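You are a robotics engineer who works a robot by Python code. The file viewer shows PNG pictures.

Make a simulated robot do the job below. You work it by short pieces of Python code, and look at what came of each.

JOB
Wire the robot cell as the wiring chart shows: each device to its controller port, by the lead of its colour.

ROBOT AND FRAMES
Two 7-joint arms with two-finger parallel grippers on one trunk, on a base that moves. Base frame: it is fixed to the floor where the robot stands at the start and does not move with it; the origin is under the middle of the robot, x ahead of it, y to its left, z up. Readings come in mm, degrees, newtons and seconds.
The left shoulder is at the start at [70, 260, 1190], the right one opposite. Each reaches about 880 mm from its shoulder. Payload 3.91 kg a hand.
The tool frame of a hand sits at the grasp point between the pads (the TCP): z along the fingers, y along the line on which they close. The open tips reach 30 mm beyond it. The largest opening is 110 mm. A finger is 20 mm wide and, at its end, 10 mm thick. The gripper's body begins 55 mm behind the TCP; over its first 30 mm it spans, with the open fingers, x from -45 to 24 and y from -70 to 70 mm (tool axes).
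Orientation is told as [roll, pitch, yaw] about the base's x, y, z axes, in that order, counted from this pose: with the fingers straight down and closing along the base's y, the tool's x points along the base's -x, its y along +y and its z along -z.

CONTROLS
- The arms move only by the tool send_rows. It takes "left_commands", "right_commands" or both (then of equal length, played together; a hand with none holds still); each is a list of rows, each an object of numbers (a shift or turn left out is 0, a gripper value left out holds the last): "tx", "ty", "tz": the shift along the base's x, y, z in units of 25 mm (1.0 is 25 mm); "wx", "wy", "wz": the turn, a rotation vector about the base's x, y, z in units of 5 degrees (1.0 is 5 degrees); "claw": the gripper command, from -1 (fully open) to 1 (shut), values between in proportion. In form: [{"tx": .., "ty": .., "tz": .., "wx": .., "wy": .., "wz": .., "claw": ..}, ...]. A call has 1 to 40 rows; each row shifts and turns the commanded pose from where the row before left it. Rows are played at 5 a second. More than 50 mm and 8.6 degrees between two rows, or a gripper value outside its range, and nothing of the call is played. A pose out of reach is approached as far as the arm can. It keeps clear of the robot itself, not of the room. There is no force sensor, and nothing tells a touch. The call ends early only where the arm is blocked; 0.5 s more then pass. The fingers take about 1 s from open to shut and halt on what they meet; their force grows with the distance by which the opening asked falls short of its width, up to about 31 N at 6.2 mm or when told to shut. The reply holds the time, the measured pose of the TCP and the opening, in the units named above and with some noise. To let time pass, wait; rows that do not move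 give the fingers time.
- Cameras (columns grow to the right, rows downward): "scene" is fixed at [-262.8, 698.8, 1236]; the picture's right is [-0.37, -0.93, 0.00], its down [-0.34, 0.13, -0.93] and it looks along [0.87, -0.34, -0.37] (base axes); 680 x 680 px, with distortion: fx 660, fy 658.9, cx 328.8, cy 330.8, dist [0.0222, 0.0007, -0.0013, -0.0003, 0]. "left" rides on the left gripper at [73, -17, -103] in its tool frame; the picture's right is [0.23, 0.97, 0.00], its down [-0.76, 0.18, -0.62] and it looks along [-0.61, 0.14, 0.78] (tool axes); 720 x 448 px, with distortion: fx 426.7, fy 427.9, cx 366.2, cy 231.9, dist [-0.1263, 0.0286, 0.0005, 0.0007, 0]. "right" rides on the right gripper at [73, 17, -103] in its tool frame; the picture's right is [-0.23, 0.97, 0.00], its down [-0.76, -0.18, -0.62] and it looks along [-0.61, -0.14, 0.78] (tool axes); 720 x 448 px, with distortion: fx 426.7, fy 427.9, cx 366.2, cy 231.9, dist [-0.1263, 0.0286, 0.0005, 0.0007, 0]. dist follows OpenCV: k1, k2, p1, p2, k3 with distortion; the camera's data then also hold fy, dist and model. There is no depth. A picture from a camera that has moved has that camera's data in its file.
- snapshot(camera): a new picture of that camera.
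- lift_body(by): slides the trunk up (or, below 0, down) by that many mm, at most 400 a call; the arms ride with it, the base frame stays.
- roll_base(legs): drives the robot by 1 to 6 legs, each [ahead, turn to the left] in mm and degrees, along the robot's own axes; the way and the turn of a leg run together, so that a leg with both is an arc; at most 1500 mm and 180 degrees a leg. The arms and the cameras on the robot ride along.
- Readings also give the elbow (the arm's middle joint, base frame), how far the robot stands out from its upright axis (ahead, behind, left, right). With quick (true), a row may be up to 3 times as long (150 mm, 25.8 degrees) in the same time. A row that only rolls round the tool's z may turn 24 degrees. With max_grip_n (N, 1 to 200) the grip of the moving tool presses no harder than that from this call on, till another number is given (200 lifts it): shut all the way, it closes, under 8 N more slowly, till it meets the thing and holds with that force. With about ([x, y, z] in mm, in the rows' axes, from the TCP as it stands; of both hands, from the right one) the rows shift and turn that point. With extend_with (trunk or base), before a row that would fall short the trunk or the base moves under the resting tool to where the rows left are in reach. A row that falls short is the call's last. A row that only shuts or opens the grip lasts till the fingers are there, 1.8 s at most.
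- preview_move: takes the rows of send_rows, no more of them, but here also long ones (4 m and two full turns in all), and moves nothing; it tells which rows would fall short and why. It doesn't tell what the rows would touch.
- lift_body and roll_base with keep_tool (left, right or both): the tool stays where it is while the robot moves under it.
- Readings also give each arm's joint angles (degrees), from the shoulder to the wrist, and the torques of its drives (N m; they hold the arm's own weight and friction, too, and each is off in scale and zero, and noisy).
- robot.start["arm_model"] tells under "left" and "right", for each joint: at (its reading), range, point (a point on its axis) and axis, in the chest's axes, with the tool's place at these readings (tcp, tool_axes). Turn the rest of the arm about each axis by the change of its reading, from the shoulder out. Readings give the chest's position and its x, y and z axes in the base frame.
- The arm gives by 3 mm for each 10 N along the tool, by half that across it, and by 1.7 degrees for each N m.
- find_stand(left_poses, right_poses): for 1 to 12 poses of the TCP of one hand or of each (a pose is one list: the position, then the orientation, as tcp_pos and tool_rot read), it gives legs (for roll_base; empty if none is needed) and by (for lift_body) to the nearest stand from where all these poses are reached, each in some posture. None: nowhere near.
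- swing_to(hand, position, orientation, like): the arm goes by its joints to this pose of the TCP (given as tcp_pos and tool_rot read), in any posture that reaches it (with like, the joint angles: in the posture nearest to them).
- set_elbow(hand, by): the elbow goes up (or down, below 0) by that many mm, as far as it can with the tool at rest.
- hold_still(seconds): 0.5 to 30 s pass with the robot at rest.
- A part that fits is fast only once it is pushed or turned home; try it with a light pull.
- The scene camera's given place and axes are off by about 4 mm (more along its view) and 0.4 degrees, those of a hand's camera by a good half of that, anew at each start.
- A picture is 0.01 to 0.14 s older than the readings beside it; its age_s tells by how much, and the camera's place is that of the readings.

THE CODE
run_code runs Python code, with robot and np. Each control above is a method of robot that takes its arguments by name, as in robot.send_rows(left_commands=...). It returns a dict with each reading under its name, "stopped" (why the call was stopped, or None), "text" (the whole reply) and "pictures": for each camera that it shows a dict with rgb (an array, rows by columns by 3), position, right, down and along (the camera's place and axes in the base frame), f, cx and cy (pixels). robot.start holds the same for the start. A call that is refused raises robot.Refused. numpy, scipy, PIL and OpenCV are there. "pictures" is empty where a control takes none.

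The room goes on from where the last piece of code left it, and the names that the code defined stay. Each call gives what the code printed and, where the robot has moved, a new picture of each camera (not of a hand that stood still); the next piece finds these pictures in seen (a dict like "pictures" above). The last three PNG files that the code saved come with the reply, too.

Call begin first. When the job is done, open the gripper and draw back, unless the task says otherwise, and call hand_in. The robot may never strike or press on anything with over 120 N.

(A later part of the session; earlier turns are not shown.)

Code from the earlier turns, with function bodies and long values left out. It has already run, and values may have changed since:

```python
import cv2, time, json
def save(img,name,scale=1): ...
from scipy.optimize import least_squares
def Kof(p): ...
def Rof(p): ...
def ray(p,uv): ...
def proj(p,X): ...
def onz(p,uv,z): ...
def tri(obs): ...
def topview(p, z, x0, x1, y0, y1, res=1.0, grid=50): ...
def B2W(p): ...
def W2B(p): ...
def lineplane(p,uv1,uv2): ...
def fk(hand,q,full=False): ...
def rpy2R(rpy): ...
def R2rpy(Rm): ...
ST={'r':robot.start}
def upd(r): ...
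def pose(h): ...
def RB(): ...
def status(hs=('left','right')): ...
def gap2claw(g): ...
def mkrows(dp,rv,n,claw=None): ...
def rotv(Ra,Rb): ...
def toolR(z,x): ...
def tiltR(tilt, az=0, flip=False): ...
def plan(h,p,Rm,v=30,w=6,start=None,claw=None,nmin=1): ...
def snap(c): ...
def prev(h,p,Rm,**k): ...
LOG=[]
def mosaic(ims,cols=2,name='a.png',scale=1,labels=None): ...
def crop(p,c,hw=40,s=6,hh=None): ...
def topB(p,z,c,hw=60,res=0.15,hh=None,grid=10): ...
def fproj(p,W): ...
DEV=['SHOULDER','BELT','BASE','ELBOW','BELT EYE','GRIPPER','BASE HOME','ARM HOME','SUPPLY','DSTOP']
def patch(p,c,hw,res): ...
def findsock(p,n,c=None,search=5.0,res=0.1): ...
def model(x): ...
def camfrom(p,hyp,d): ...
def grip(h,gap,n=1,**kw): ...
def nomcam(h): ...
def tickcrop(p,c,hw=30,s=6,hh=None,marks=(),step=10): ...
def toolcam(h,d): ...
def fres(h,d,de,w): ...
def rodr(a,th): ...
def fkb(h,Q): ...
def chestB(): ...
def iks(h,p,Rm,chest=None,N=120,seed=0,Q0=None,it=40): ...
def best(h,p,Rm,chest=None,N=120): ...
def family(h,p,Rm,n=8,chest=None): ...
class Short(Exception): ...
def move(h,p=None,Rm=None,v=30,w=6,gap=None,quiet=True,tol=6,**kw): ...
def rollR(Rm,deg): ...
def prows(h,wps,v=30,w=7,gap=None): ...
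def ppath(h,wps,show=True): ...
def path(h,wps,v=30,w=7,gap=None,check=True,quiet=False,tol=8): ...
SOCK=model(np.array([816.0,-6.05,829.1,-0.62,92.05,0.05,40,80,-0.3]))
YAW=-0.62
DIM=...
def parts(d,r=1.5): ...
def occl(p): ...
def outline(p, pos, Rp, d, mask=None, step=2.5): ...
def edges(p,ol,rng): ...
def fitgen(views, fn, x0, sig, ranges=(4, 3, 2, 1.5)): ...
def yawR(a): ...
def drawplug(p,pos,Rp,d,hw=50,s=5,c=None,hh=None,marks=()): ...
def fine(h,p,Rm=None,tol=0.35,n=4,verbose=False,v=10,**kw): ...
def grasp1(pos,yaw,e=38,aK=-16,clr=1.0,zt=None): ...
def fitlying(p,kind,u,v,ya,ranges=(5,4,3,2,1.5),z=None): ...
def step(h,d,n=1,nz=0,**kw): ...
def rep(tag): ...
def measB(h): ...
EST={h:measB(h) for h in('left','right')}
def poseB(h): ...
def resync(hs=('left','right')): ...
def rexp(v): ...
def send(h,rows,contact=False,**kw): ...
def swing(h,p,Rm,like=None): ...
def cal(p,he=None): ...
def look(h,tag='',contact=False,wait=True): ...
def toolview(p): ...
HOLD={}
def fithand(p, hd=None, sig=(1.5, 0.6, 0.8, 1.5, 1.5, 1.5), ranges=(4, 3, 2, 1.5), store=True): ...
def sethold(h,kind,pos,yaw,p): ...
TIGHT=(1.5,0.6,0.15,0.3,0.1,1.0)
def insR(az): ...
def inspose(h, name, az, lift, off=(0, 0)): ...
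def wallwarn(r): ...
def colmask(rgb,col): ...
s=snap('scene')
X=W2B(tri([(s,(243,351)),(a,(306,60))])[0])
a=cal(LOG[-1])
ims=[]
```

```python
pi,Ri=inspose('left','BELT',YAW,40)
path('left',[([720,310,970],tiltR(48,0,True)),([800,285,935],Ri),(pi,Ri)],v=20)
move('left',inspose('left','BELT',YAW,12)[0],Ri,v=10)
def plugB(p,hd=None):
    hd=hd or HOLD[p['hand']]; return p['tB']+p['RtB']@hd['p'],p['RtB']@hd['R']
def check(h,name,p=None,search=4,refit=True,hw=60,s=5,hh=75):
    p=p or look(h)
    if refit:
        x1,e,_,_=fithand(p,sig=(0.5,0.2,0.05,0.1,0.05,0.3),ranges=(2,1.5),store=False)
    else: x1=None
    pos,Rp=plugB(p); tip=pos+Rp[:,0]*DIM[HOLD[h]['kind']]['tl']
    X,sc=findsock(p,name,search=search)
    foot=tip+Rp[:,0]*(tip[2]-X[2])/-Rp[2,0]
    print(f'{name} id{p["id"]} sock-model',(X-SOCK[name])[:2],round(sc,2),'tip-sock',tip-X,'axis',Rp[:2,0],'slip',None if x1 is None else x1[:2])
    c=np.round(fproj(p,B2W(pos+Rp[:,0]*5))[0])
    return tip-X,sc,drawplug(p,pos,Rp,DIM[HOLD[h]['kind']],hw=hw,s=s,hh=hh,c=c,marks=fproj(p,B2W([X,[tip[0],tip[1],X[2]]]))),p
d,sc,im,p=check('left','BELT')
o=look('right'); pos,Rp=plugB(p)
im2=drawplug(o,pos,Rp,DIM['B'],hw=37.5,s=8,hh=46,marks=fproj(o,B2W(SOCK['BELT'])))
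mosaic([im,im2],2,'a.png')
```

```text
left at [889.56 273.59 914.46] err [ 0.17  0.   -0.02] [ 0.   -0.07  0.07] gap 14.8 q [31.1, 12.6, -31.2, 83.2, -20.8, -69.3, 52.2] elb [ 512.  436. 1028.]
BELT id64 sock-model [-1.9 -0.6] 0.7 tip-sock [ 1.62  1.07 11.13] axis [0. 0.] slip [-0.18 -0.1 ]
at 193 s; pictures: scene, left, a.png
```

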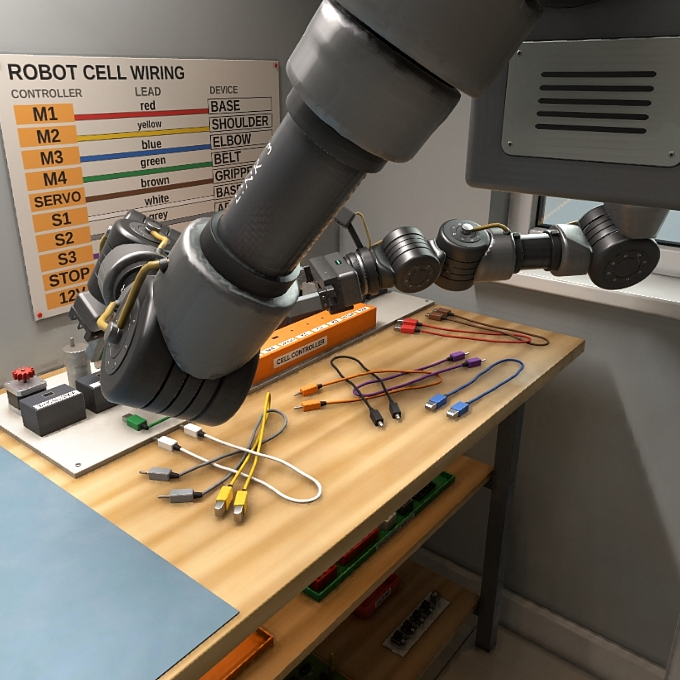

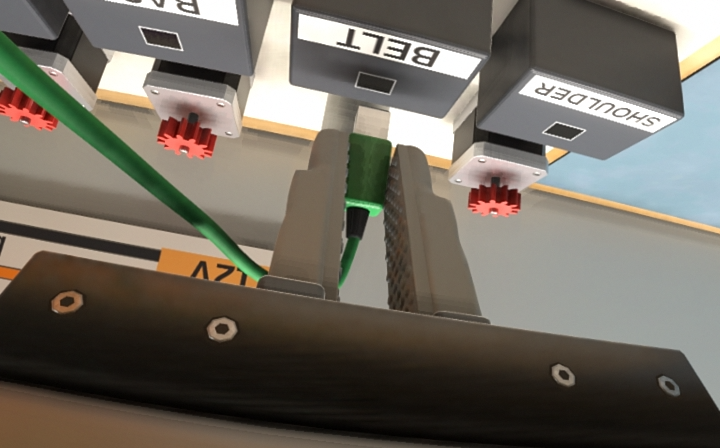

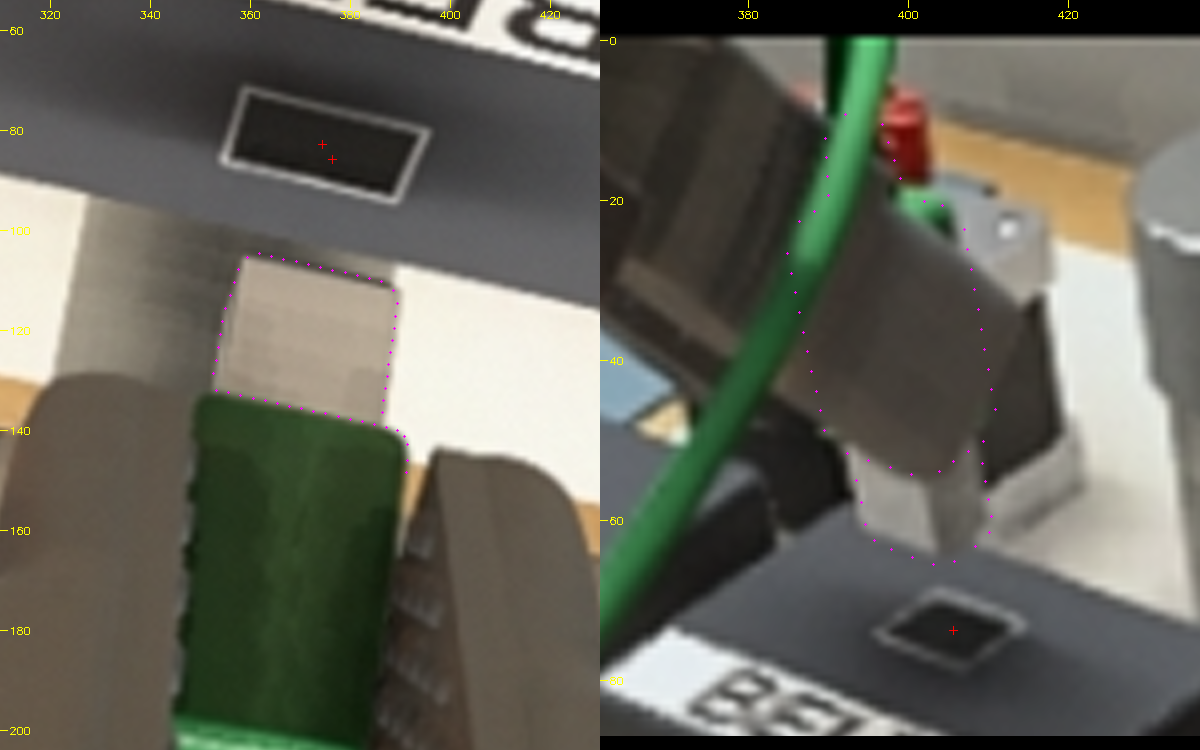

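```python
USED=set()
def relpose(p,name,tip,search=4,sp=0.7):
    obs=[]
    for n in SOCK:
        if n in USED or (n in DEV)!=(name in DEV) or np.linalg.norm(SOCK[n]-SOCK[name])>125: continue
        uv=fproj(p,B2W(SOCK[n]))[0]
        if not(25<uv[0]<695 and 12<uv[1]<400) or occl(p)[int(uv[1]),int(uv[0])]: continue
        X,sc=findsock(p,n,search=search)
        if sc>(0.45 if n==name else 0.58) and np.abs(X-SOCK[n]).max()<search-0.1: obs.append((n,fproj(p,B2W(X))[0],sc))
    def res(x):
        return np.r_[np.concatenate([(fproj(p,B2W(rexp(x[3:])@(SOCK[n]-tip)+tip-x[:3]))[0]-uv)/(0.3 if n==name else 0.6) for n,uv,sc in obs]+[np.zeros(0)]),x[:3]/sp,x[3:]/0.2]
    s=least_squares(res,np.zeros(6),loss='soft_l1')
    return s.x,obs
def check(h,name,p=None,search=4,refit=True,hw=55,s=4,hh=70,sp=0.7):
    p=p or look(h); x1=None
    if refit: x1,e,_,_=fithand(p,sig=(0.5,0.2,0.05,0.1,0.05,0.3),ranges=(2,1.5),store=False)
    pos,Rp=plugB(p); tip=pos+Rp[:,0]*DIM[HOLD[h]['kind']]['tl']
    x,obs=relpose(p,name,tip,search,sp); d=tip+x[:3]-SOCK[name]
    print(f'{name} id{p["id"]} corr',x[:3],x[3:],[(n,round(sc,2)) for n,_,sc in obs],'TIP',d,'slip',None if x1 is None else x1[:2])
    c=np.round(fproj(p,B2W(pos+Rp[:,0]*5))[0]); X=SOCK[name]-x[:3]
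    return d,any(o[0]==name for o in obs),drawplug(p,pos,Rp,DIM[HOLD[h]['kind']],hw=hw,s=s,hh=hh,c=c,marks=fproj(p,B2W([X,[tip[0],tip[1],X[2]]]))),p
d,ok,im,p=check('left','BELT',p)
ims=[]
for hgt in (6,2.5):
    move('left',poseB('left')[0]+[-d[0],-d[1],hgt-d[2]],v=5)
    d,ok,im,p=check('left','BELT'); ims.append(im)
o=look('right'); pos,Rp=plugB(p)
ims.append(drawplug(o,pos,Rp,DIM['B'],hw=27.5,s=8,hh=35,marks=fproj(o,B2W(SOCK['BELT']))))
mosaic(ims,3,'a.png')
```

```text
BELT id64 corr [0.33 0.44 0.95] [ 0.01  0.   -0.03] [('SHOULDER', 0.73), ('BELT', 0.7), ('BASE', 0.72)] TIP [ 0.05  0.91 12.08] slip [-0.18 -0.1 ]
BELT id66 corr [ 0.36 -0.17  0.53] [ 0.01  0.   -0.09] [('SHOULDER', 0.67), ('BELT', 0.65), ('BASE', 0.71)] TIP [ 0.43 -0.88  6.01] slip [-0.18 -0.13]
BELT id67 corr [ 0.11 -0.07  0.25] [ 0.01  0.   -0.01] [('SHOULDER', 0.67), ('BASE', 0.7)] TIP [-0.15  0.15  2.16] slip [-0.11 -0.06]
at 196 s; pictures: scene, left, a.png
```

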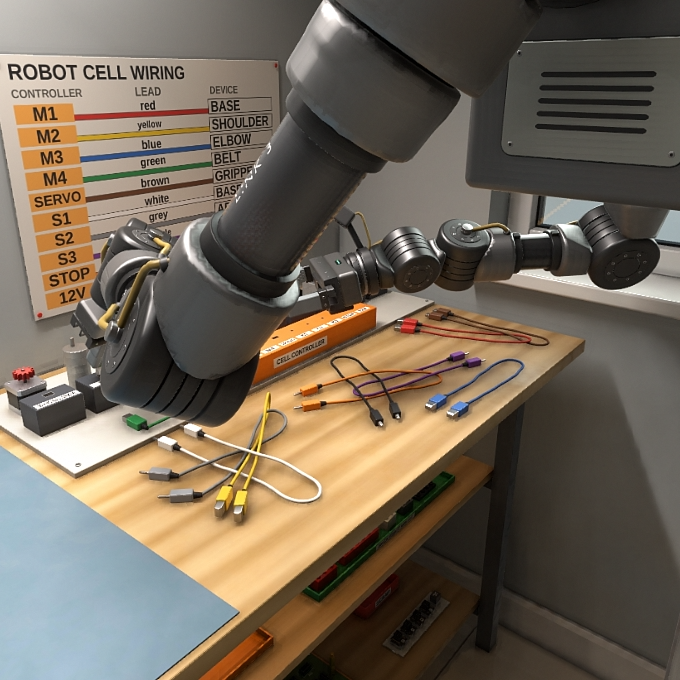

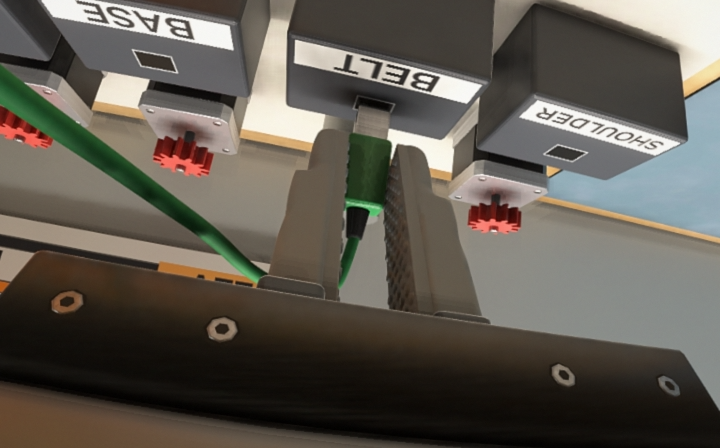

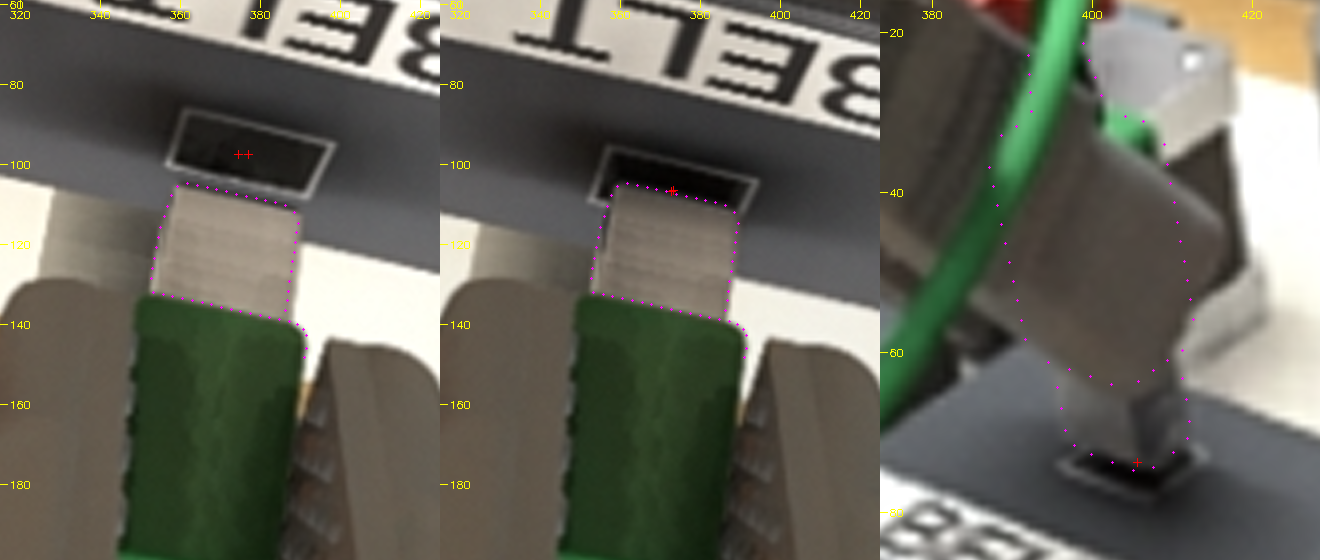

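```python
def force(h,tau0):
    r=ST['r']; q=np.array(r[h+'_joint angles']); x,Rx,pts,axs=fkb(h,q[None]); c,Rc=chestB()
    J=np.cross(axs[0],(x[0]+Rx[0]@[0,0,25.])-pts[0])/1000
    w=np.array([1,1,1,1,3,3,3.])
    f=np.linalg.lstsq(J*w[:,None],(np.array(r[h+'_joint torques'])-tau0)*w,rcond=None)[0]
    return -Rc@f
def push(h,name,dz,tau0=None,lat=(0,0)):
    r=send(h,mkrows(B2W([lat[0],lat[1],-dz]),[0,0,0],max(1,int(np.ceil(abs(dz)/1.5)))),contact=True)
    p=look(h,contact=True); print('  lag',p['tB']-EST[h][0],'F',None if tau0 is None else force(h,tau0))
    return check(h,name,p,sp=1.0)
tau0=np.array(ST['r']['left_joint torques']); ims=[]
for dz in (4.5,4):
    d,ok,im,p=push('left','BELT',dz,tau0); ims.append(im)
mosaic(ims,3,'a.png')
```

```text
lag [0.25 0.09 0.33] F [-0.94 -1.33  2.15]
BELT id69 corr [0.04 0.11 0.32] [ 0.1  -0.   -0.06] [('SHOULDER', 0.68), ('BASE', 0.71)] TIP [-0.08  0.36 -1.78] slip [-0.17 -0.06]
  lag [-0.01  0.1   2.21] F [-0.02 -1.99  3.86]
BELT id70 corr [ 0.29 -0.06  0.78] [-0.03 -0.    0.02] [('SHOULDER', 0.65), ('BASE', 0.7)] TIP [ 0.07  0.02 -3.36] slip [-0.16 -0.05]
at 199 s; pictures: scene, left, a.png
```

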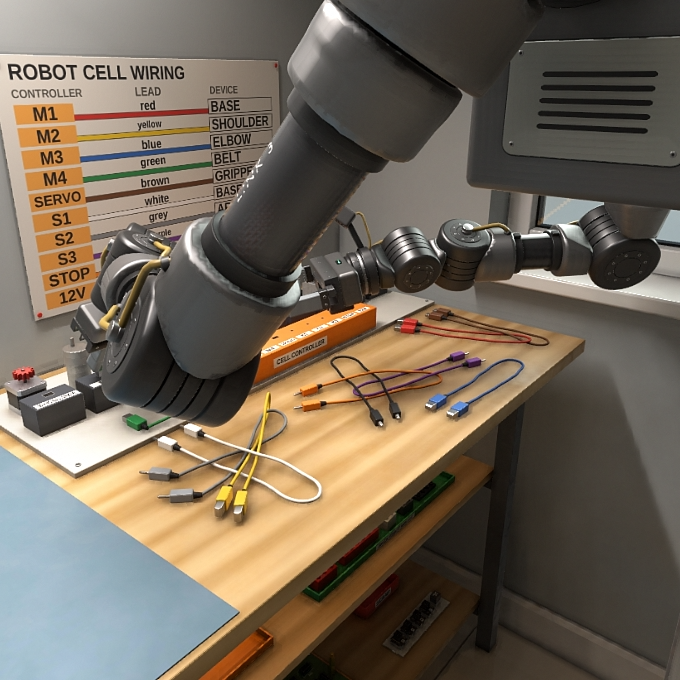

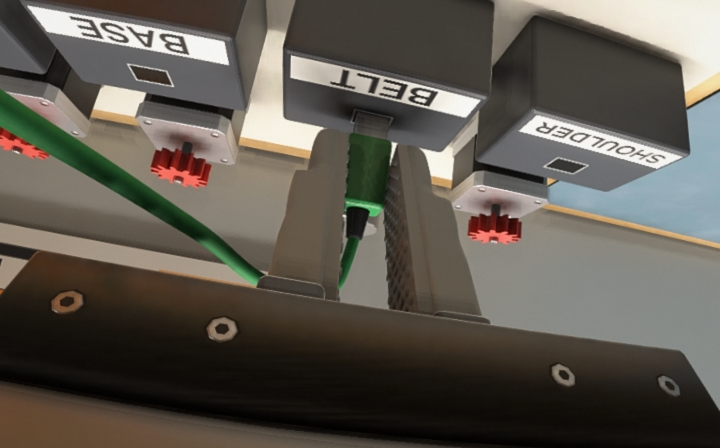

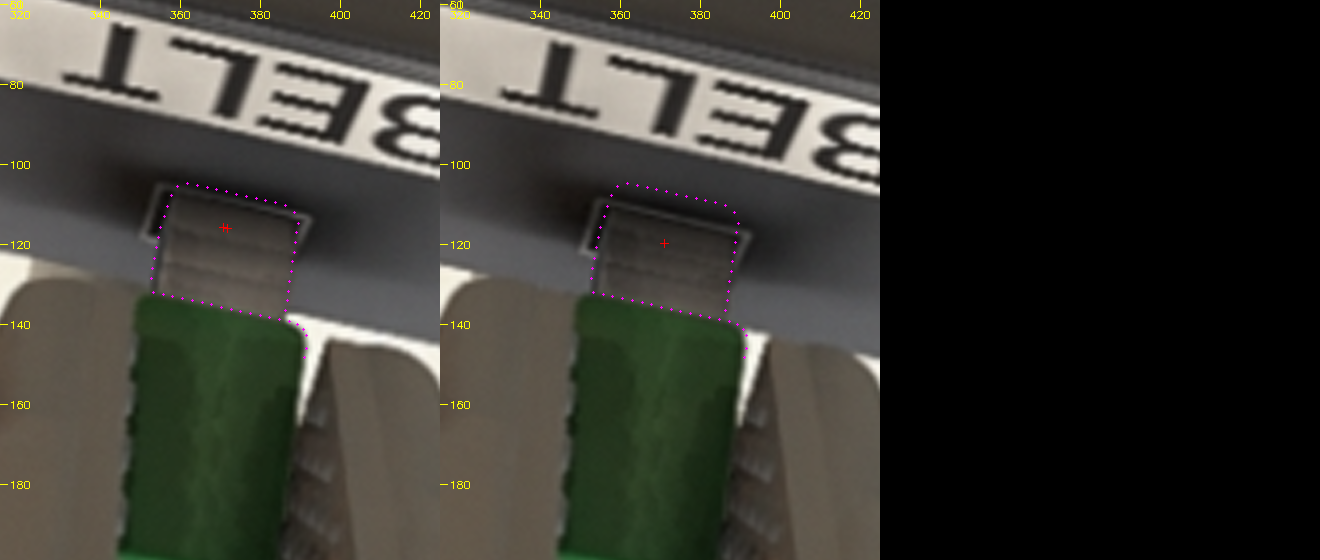

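```python
ims=[]
for dz in (3,3,3):
    d,ok,im,p=push('left','BELT',dz,tau0); ims.append(im)
    if p['tB'][2]-EST['left'][0][2]>6: break
mosaic(ims,3,'a.png')
```

```text
lag [0.44 0.29 3.35] F [-0.49 -2.57  5.35]
BELT id71 corr [-0.34 -0.09 -0.16] [-0.03  0.    0.02] [('SHOULDER', 0.67), ('BASE', 0.7)] TIP [-0.04  0.12 -6.12] slip [ 0.02 -0.1 ]
  lag [-0.28  0.05  4.91] F [-1.23 -2.24  9.04]
BELT id72 corr [ 0.23 -0.02  0.  ] [-0.01 -0.    0.01] [('SHOULDER', 0.66), ('BASE', 0.7)] TIP [ 0.02  0.01 -7.31] slip [ 0.09 -0.02]
  lag [-0.8   0.78  7.13] F [-2.12 -2.   12.31]
BELT id73 corr [ 0.54 -0.52 -0.27] [ 0.03 -0.    0.01] [('SHOULDER', 0.67), ('BASE', 0.69)] TIP [-0.02  0.14 -8.27] slip [-0.06 -0.09]
at 202 s; pictures: scene, left, a.png
```

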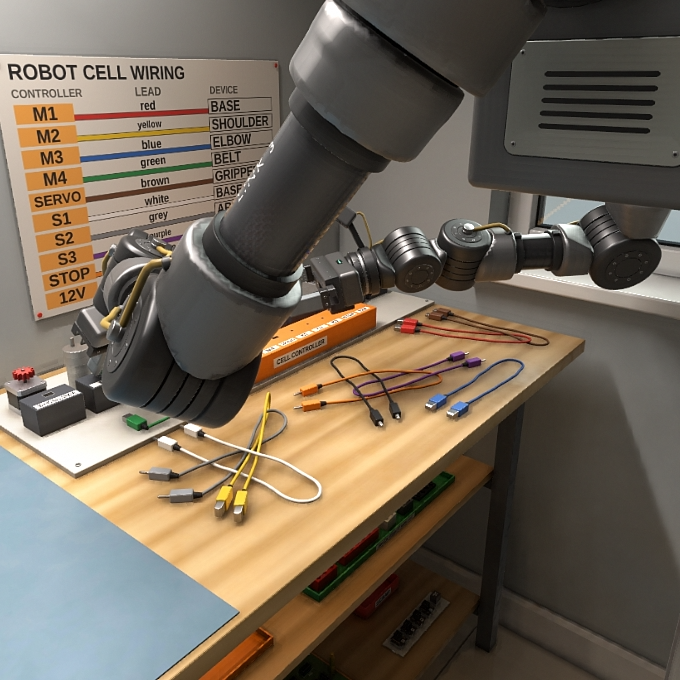

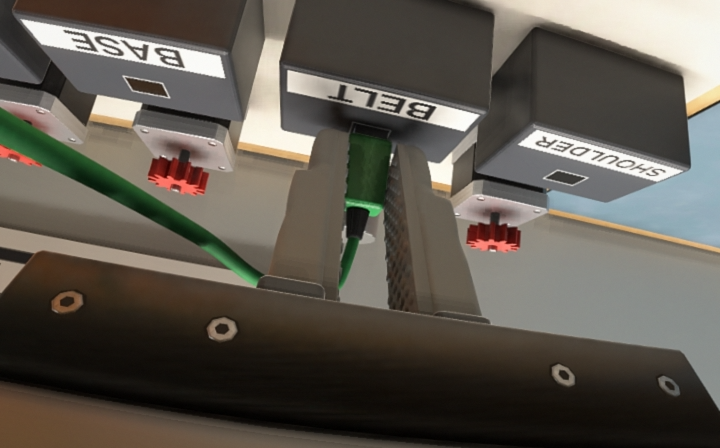

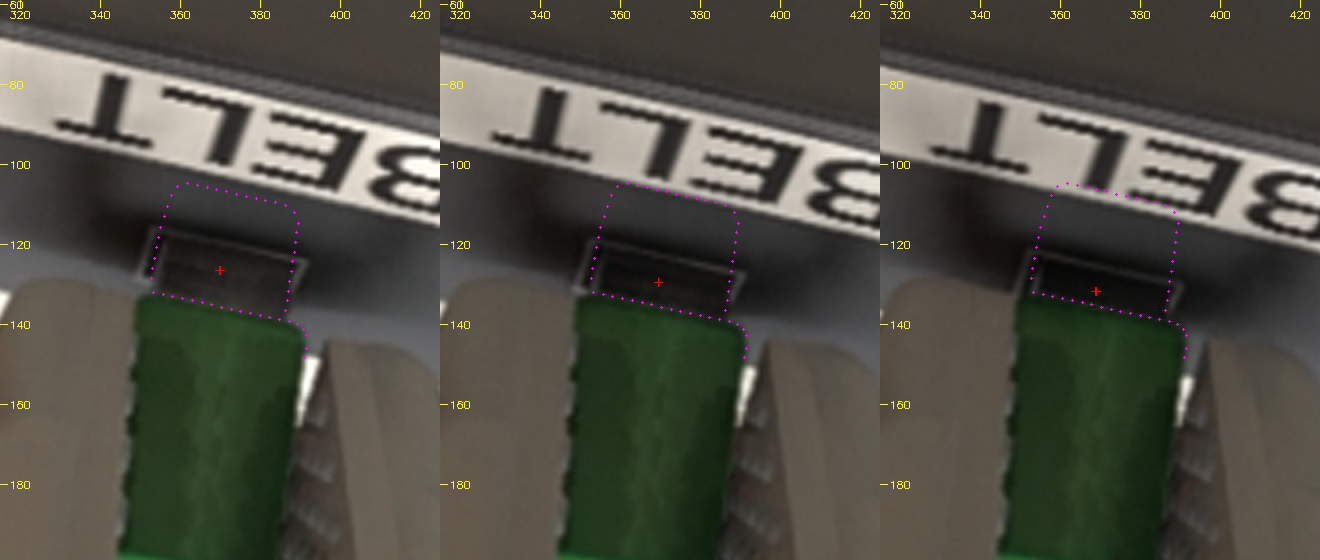

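```python
ims=[]
for dz in (2,2,2,2):
    d,ok,im,p=push('left','BELT',dz,tau0); ims.append(im)
    if force('left',tau0)[2]>24 or d[2]<-11.8: break
o=look('right'); pos,Rp=plugB(p)
ims.append(drawplug(o,pos,Rp,DIM['B'],hw=27.5,s=8,hh=35,marks=fproj(o,B2W(SOCK['BELT']))))
mosaic(ims,3,'a.png')
```

```text
lag [ 0.14 -1.11  5.39] F [-1.31 -1.92  8.93]
BELT id74 corr [-0.14  1.22 -0.22] [-0.03  0.   -0.01] [('SHOULDER', 0.65), ('BASE', 0.68)] TIP [  0.06   0.03 -12.04] slip [-0.21  0.04]
at 204 s; pictures: scene, left, a.png
```

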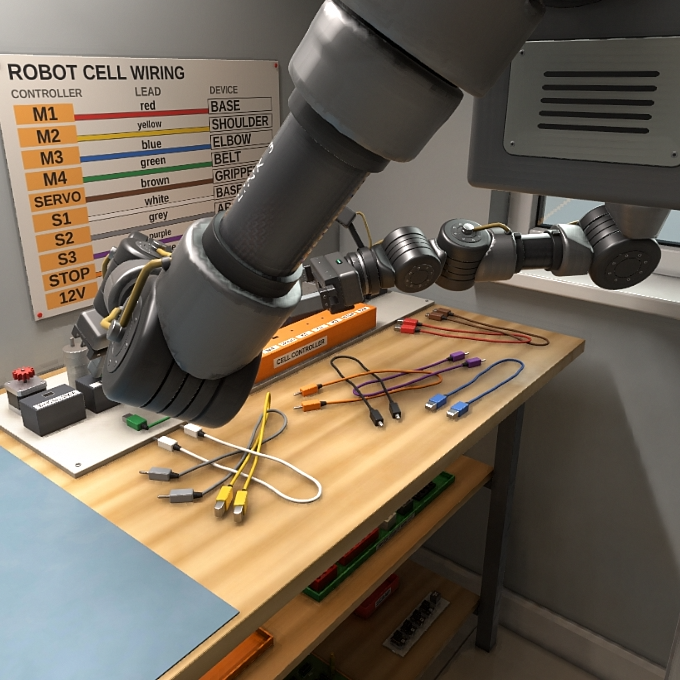

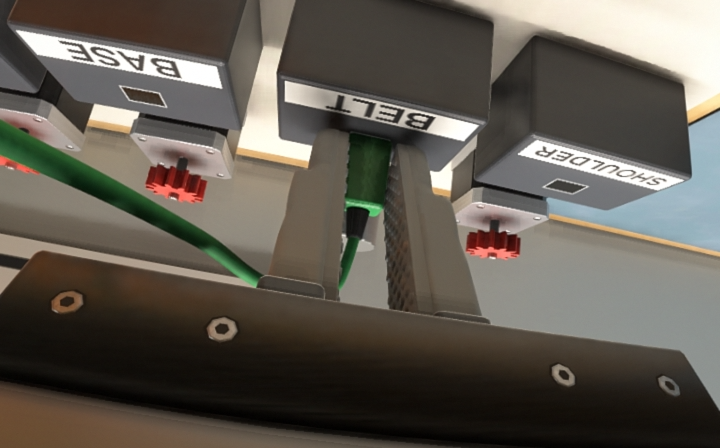

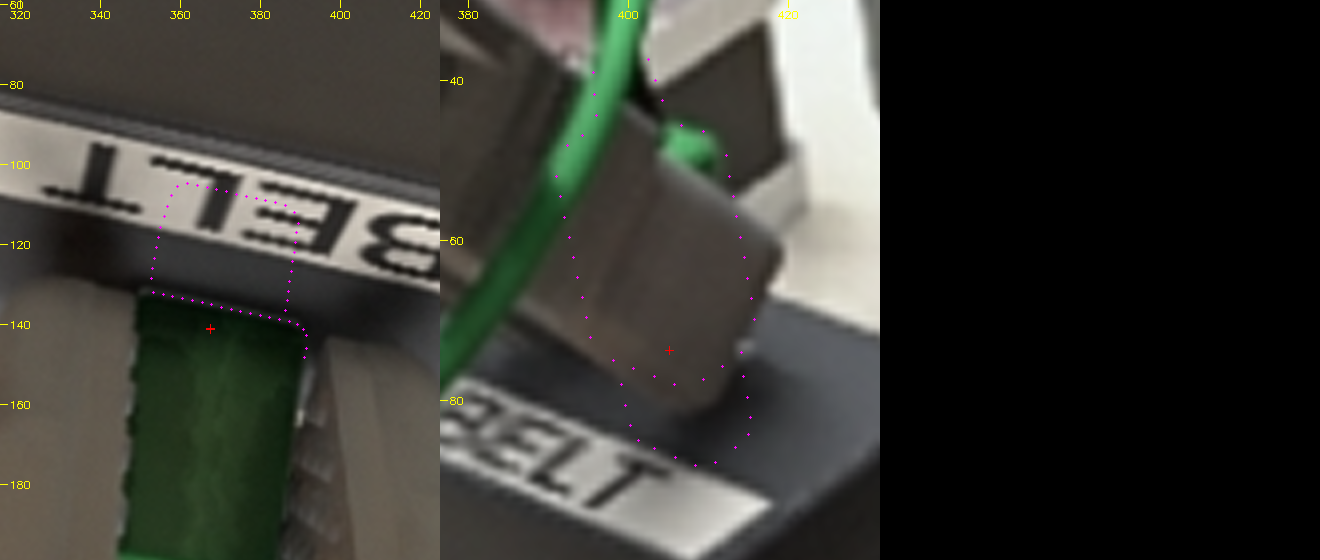

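```python
d,ok,im,p=push('left','BELT',2,tau0)
lag=p['tB'][2]+0-EST['left'][0][2]; print(lag)
d,ok,im,p=push('left','BELT',-(lag+2.5),tau0)
d,ok,im,p=push('left','BELT',3.0,tau0)
USED.add('BELT')
grip('left',30,2,contact=True)
p0,Rn=poseB('left')
move('left',p0-Rn[:,2]*30,v=10)
a=look('left'); o=look('right')
mosaic([a['rgb'],o['rgb']],2,'a.png')
```

```text
lag [-0.47 -0.59  7.35] F [-1.83 -1.35 11.89]
BELT id76 corr [ 0.36  0.65 -0.43] [ 0.01 -0.   -0.01] [('SHOULDER', 0.65), ('BASE', 0.68)] TIP [  0.06   0.05 -12.25] slip [0.03 0.01]
7.347191755710469
  lag [-0.24  0.51 -2.4 ] F [ 1.69 -4.06 -4.42]
BELT id77 corr [ 0.73 -0.34 -0.09] [ 0.04 -0.01 -0.  ] [('SHOULDER', 0.66), ('BASE', 0.69)] TIP [ -0.16   0.12 -12.2 ] slip [-0.21 -0.02]
  lag [0.57 0.54 0.25] F [-0.27 -3.03  0.85]
BELT id78 corr [-0.13 -0.31  0.11] [-0.02  0.    0.02] [('SHOULDER', 0.65), ('BASE', 0.69)] TIP [ -0.     0.13 -12.24] slip [-0.24  0.05]
at 212 s; pictures: scene, left, a.png
```

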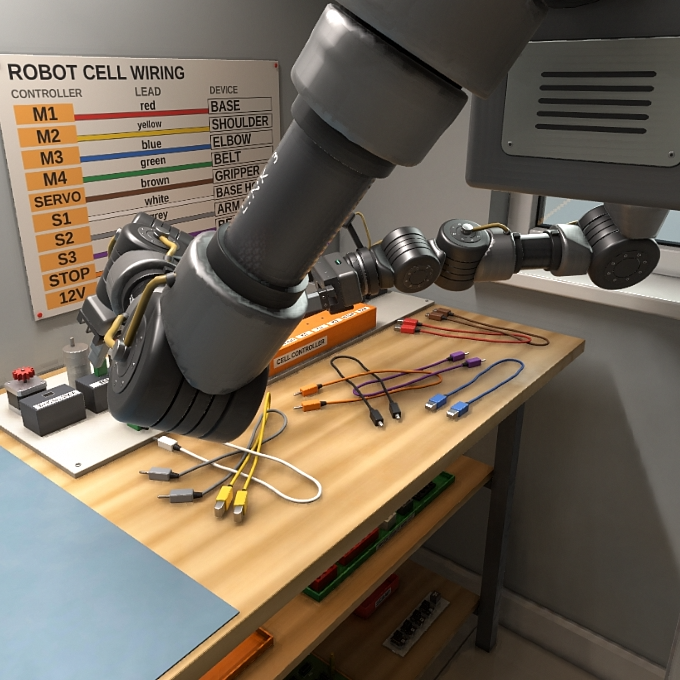

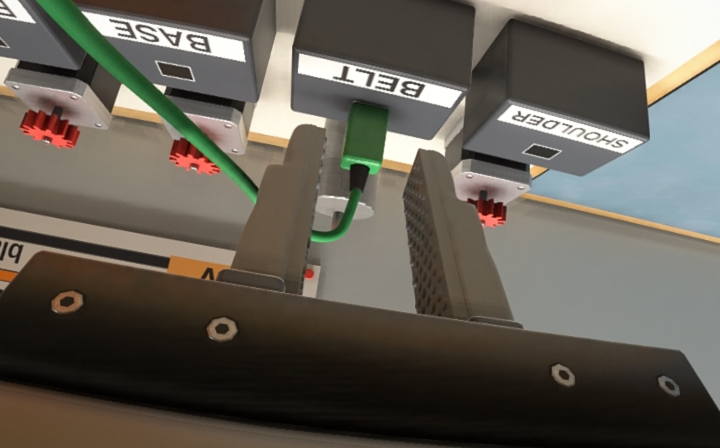

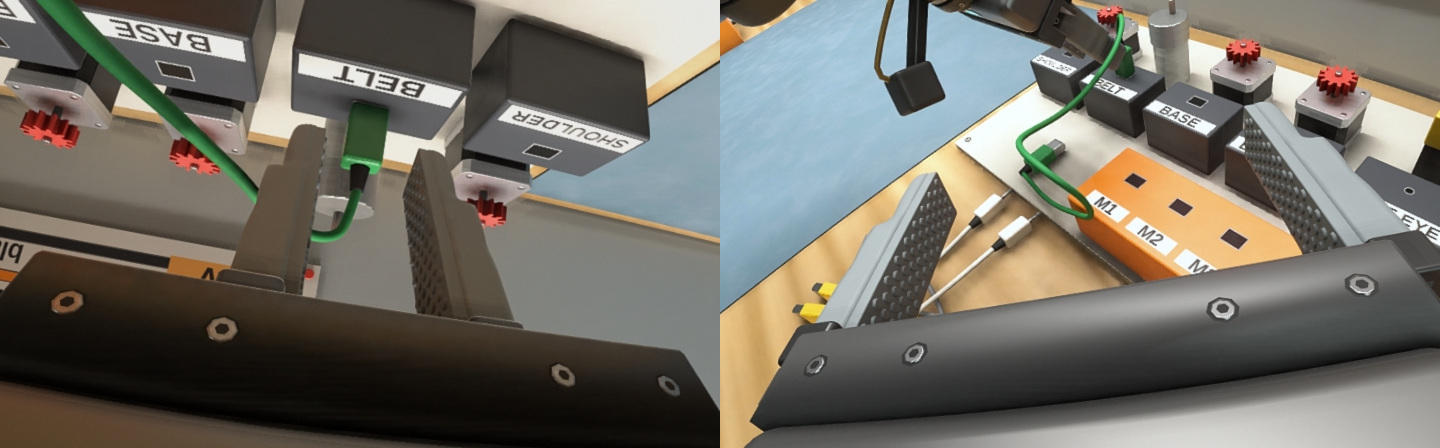

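```python
p0,Rn=poseB('left')
move('left',p0+[-45,0,25],v=10)
o1=look('right')
move('left',[760,300,990],v=20)
Rf=tiltR(45,0,True)
path('left',[(None,Rf),(None,rollR(Rf,90)),([770,300,970],tiltR(52,0))])
a=look('left'); o=look('right')
mosaic([o1['rgb'],o['rgb']],2,'a.png')
```

```text
left at [770.07 299.74 970.34] err [ 0.07 -0.26  0.34] [0.05 0.02 0.  ] gap 30.0 q [69.4, 35.7, -102.5, 116.8, -42.9, -75.1, -38.0] elb [ 601.  567. 1213.]
at 223 s; pictures: scene, left, a.png
```

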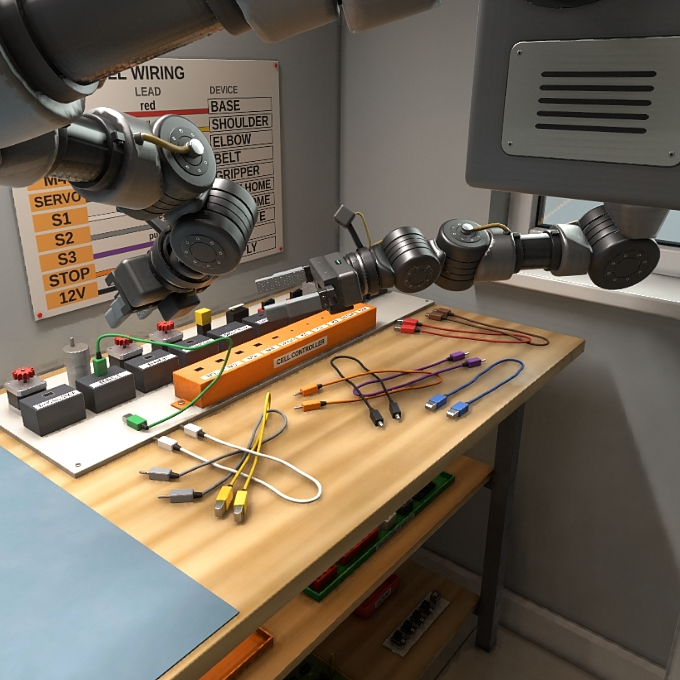

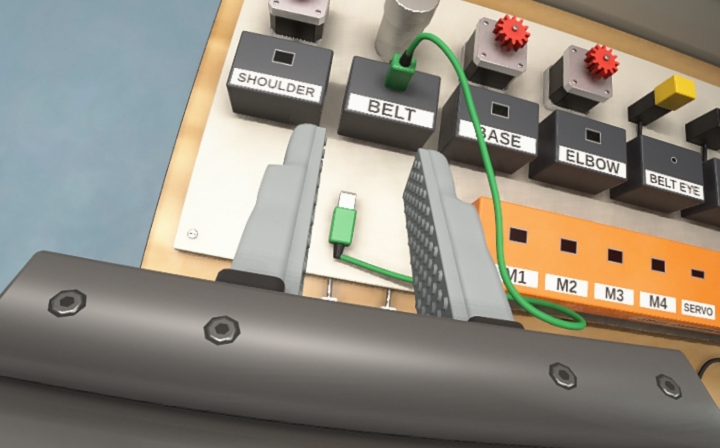

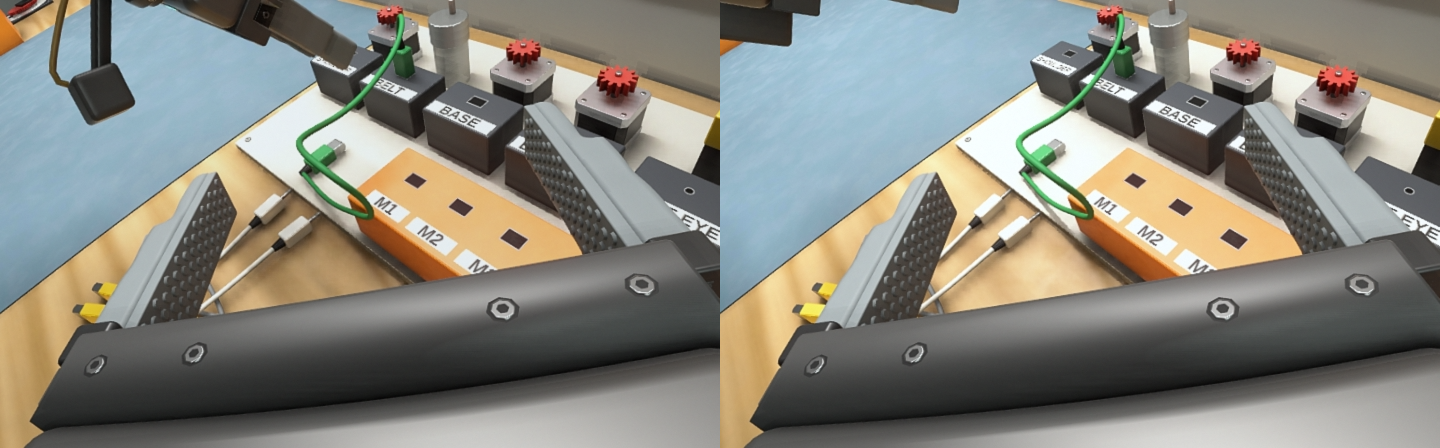

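```python
def init2(p,front,rear,z):
    f=W2B(onz(p,front,z)); r=W2B(onz(p,rear,z)); return f[0],f[1],np.degrees(np.arctan2(f[1]-r[1],f[0]-r[0]))
u,v,ya=init2(a,(345,208),(340,245),797); print(u,v,ya)
G,RG=grasp1([u,v],ya,zt=785)
move('left',G+[0,0,60],RG,gap=28); a=look('left')
def fit2(views,kind,u,v,z,ya,ranges=(5,4,3,2,1.5),roll=0):
    d=DIM[kind]; fn=lambda x,p:(x[:3],yawR(x[3])@rexp([roll,0,0]),d)
    x,e=fitgen(views,fn,[u,v,z,ya],np.array([5,5,3,8]),ranges)
    return x,e,[drawplug(p,*fn(x,p),hw=45,s=4,hh=55) for p in views]
x,e,ims=fit2([a,o],'B',u,v,791,ya); print(x,e); mosaic(ims,2,'a.png')
print(tri([(cal(LOG[23]),(332,260)),(cal(LOG[22]),(403,8))]))
print(W2B(tri([(cal(LOG[7]),(86,129)),(cal(LOG[22]),(618,124))])[0]))
```

```text
823.2692774550395 290.9220884123249 1.341952243738447
[822.5  290.59 794.56  -0.74] 0.5177959969706625
(array([598.48, 587.12, 791.6 ]), [array([-0.1,  0.1]), array([-0.1,  0. ])])
[786.92 392.46 789.1 ]
at 225 s; pictures: scene, left, a.png
```

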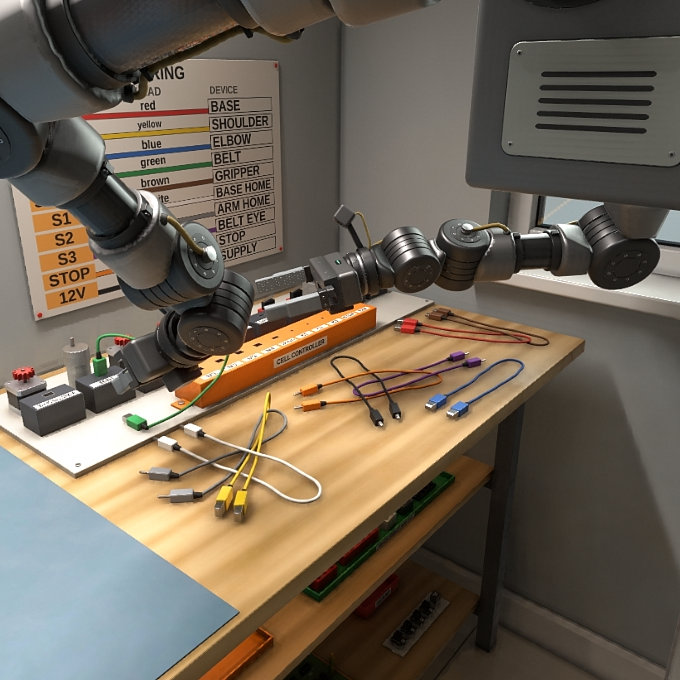

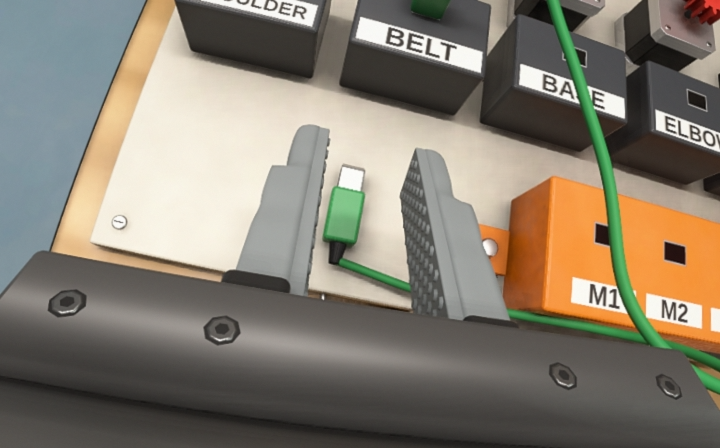

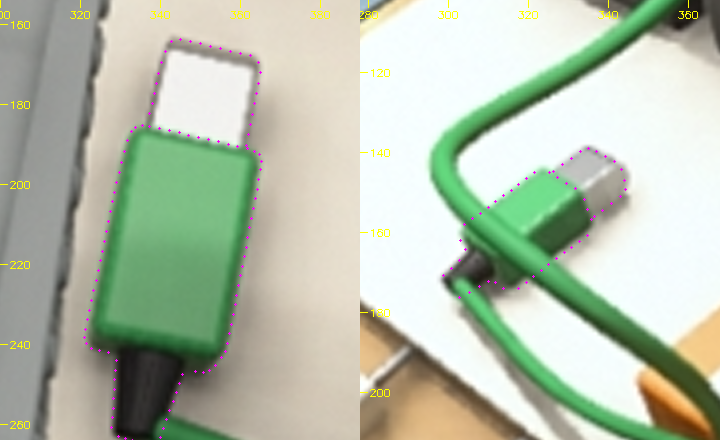

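```python
ZT=780.5; ZB=788.5
def sethold(h,kind,pos,yaw,p,zt=None):
    Rt,t=p['RtB'],p['tB']; pp=Rt.T@(np.array([pos[0],pos[1],(zt or ZT)+DIM[kind]['H']/2])-t); Rp=Rt.T@yawR(yaw)
    a=Rp[:,0].copy(); a[1]=0; a/=np.linalg.norm(a); y=np.array([0,np.sign(Rp[1,1]),0.]); pp[1]=0
    HOLD[h]=dict(kind=kind,p=pp,R=np.c_[a,y,np.cross(a,y)])
def pick(h,kind,u,v,ya,zt=None,e=38,clr=1.2,aK=-16,extra=9,lift=35):
    zt=zt or ZT; z=zt+DIM[kind]['H']/2; x=np.array([u,v,ya],float); ims=[]
    for k,dz in enumerate((22,8,0)):
        G,RG=grasp1(x[:2],x[2],e,aK,clr,zt)
        move(h,G+[0,0,dz],RG,v=(20,8,4)[k],gap=DIM[kind]['W']+extra)
        p=look(h); x2,er,im=fitlying(p,kind,*x,z=z,ranges=(5,4,3,2,1.5) if k==0 else (3,2,1.5)); print('  lying',x2,round(er,2),'tool-G',p['tB']-G)
        if np.linalg.norm(x2[:2]-x[:2])>4 or abs(x2[2]-x[2])>8: save(im,'a.png',1.5); raise Short('plug not where expected')
        x=x2
    ims.append(im); sethold(h,kind,x[:2],x[2],p,zt)
    grip(h,DIM[kind]['W']+1); r=grip(h,0,2)
    move(h,poseB(h)[0]+[0,0,lift],v=10)
    p=look(h); x1,er,im,_=fithand(p,sig=TIGHT); ims.append(im); print('  held gap',p['gap'],'shift',x1,round(er,2),HOLD[h]['p'])
    return ims
ims=pick('left','B',822.5,290.6,-0.7,ZB); mosaic(ims,2,'a.png')
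```

```text
lying [822.78 290.51  -1.03] 0.62 tool-G [ 0.51  0.4  21.85]
  lying [823.15 291.17  -1.02] 0.66 tool-G [0.49 1.57 8.15]
  lying [823.41 290.68  -0.24] 0.59 tool-G [0.65 0.41 0.4 ]
  held gap 14.9 shift [-0.27  0.12 -0.01 -0.02 -0.   -0.69] 0.27 [ 2.91  0.06 39.4 ]
at 233 s; pictures: scene, left, a.png
```

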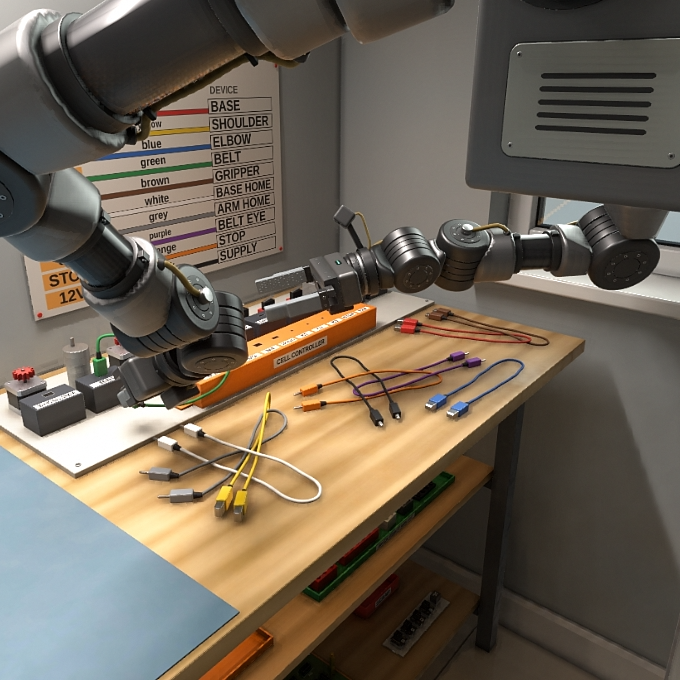

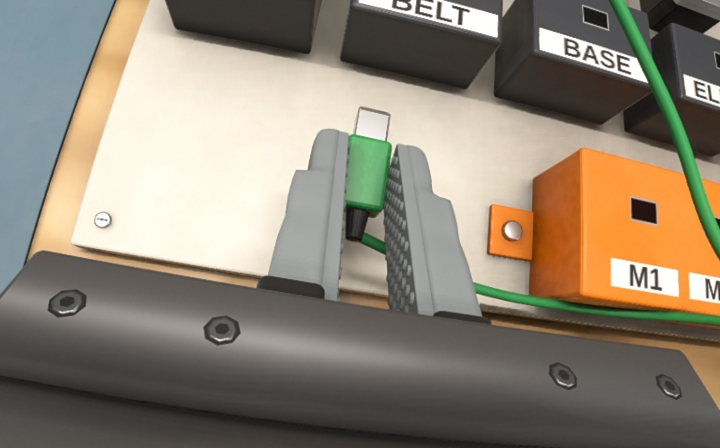

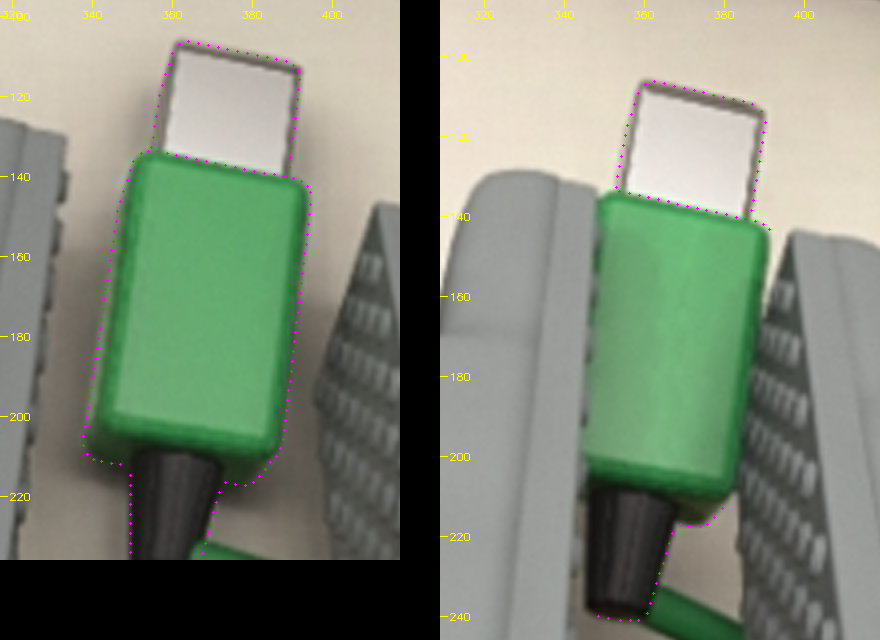

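```python
path('right',[([760,-130,960],tiltR(72,38))]); print(ST['r']['stands out'])
p0,Rn=poseB('left'); pi,Ri=inspose('left','M4',YAW,45)
path('left',[([760,285,900],None),([690,270,950],None)],v=20)
ims=[snap('scene')['rgb'][150:598]]
path('left',[([690,240,955],rollR(Rn,-90)),([690,200,955],Ri)],v=20)
ims+=[look('left')['rgb'],look('right')['rgb'],snap('scene')['rgb'][150:598]]
mosaic(ims,2,'a.png')
```

```text
right at [ 759.83 -129.56  960.35] err [-0.17  0.44  0.35] [-0.02  0.04  0.07] gap 110.0 q [8.9, 46.2, -33.1, 107.8, -13.0, -9.6, -136.4] elb [ 364. -412. 1068.]
WARNING near right wall [599.0, 284.0, 489.0, 606.0]
[599.0, 284.0, 489.0, 606.0]
left at [690.05 270.09 950.14] err [0.05 0.09 0.14] [ 0.04 -0.   -0.  ] gap 14.9 q [76.0, 27.5, -133.4, 125.9, 6.8, -89.4, -59.9] elb [ 629.  523. 1228.]
WARNING near right wall [599.0, 284.0, 493.0, 605.0]
left at [690.04 200.26 955.  ] err [ 0.04  0.26 -0.  ] [ 0.03 -0.04  0.  ] gap 14.9 q [47.3, 23.8, -98.0, 120.4, 49.0, -97.6, 48.6] elb [ 561.  495. 1089.]
WARNING near right wall [599.0, 284.0, 448.0, 605.0]
at 244 s; pictures: scene, right, left, a.png
```

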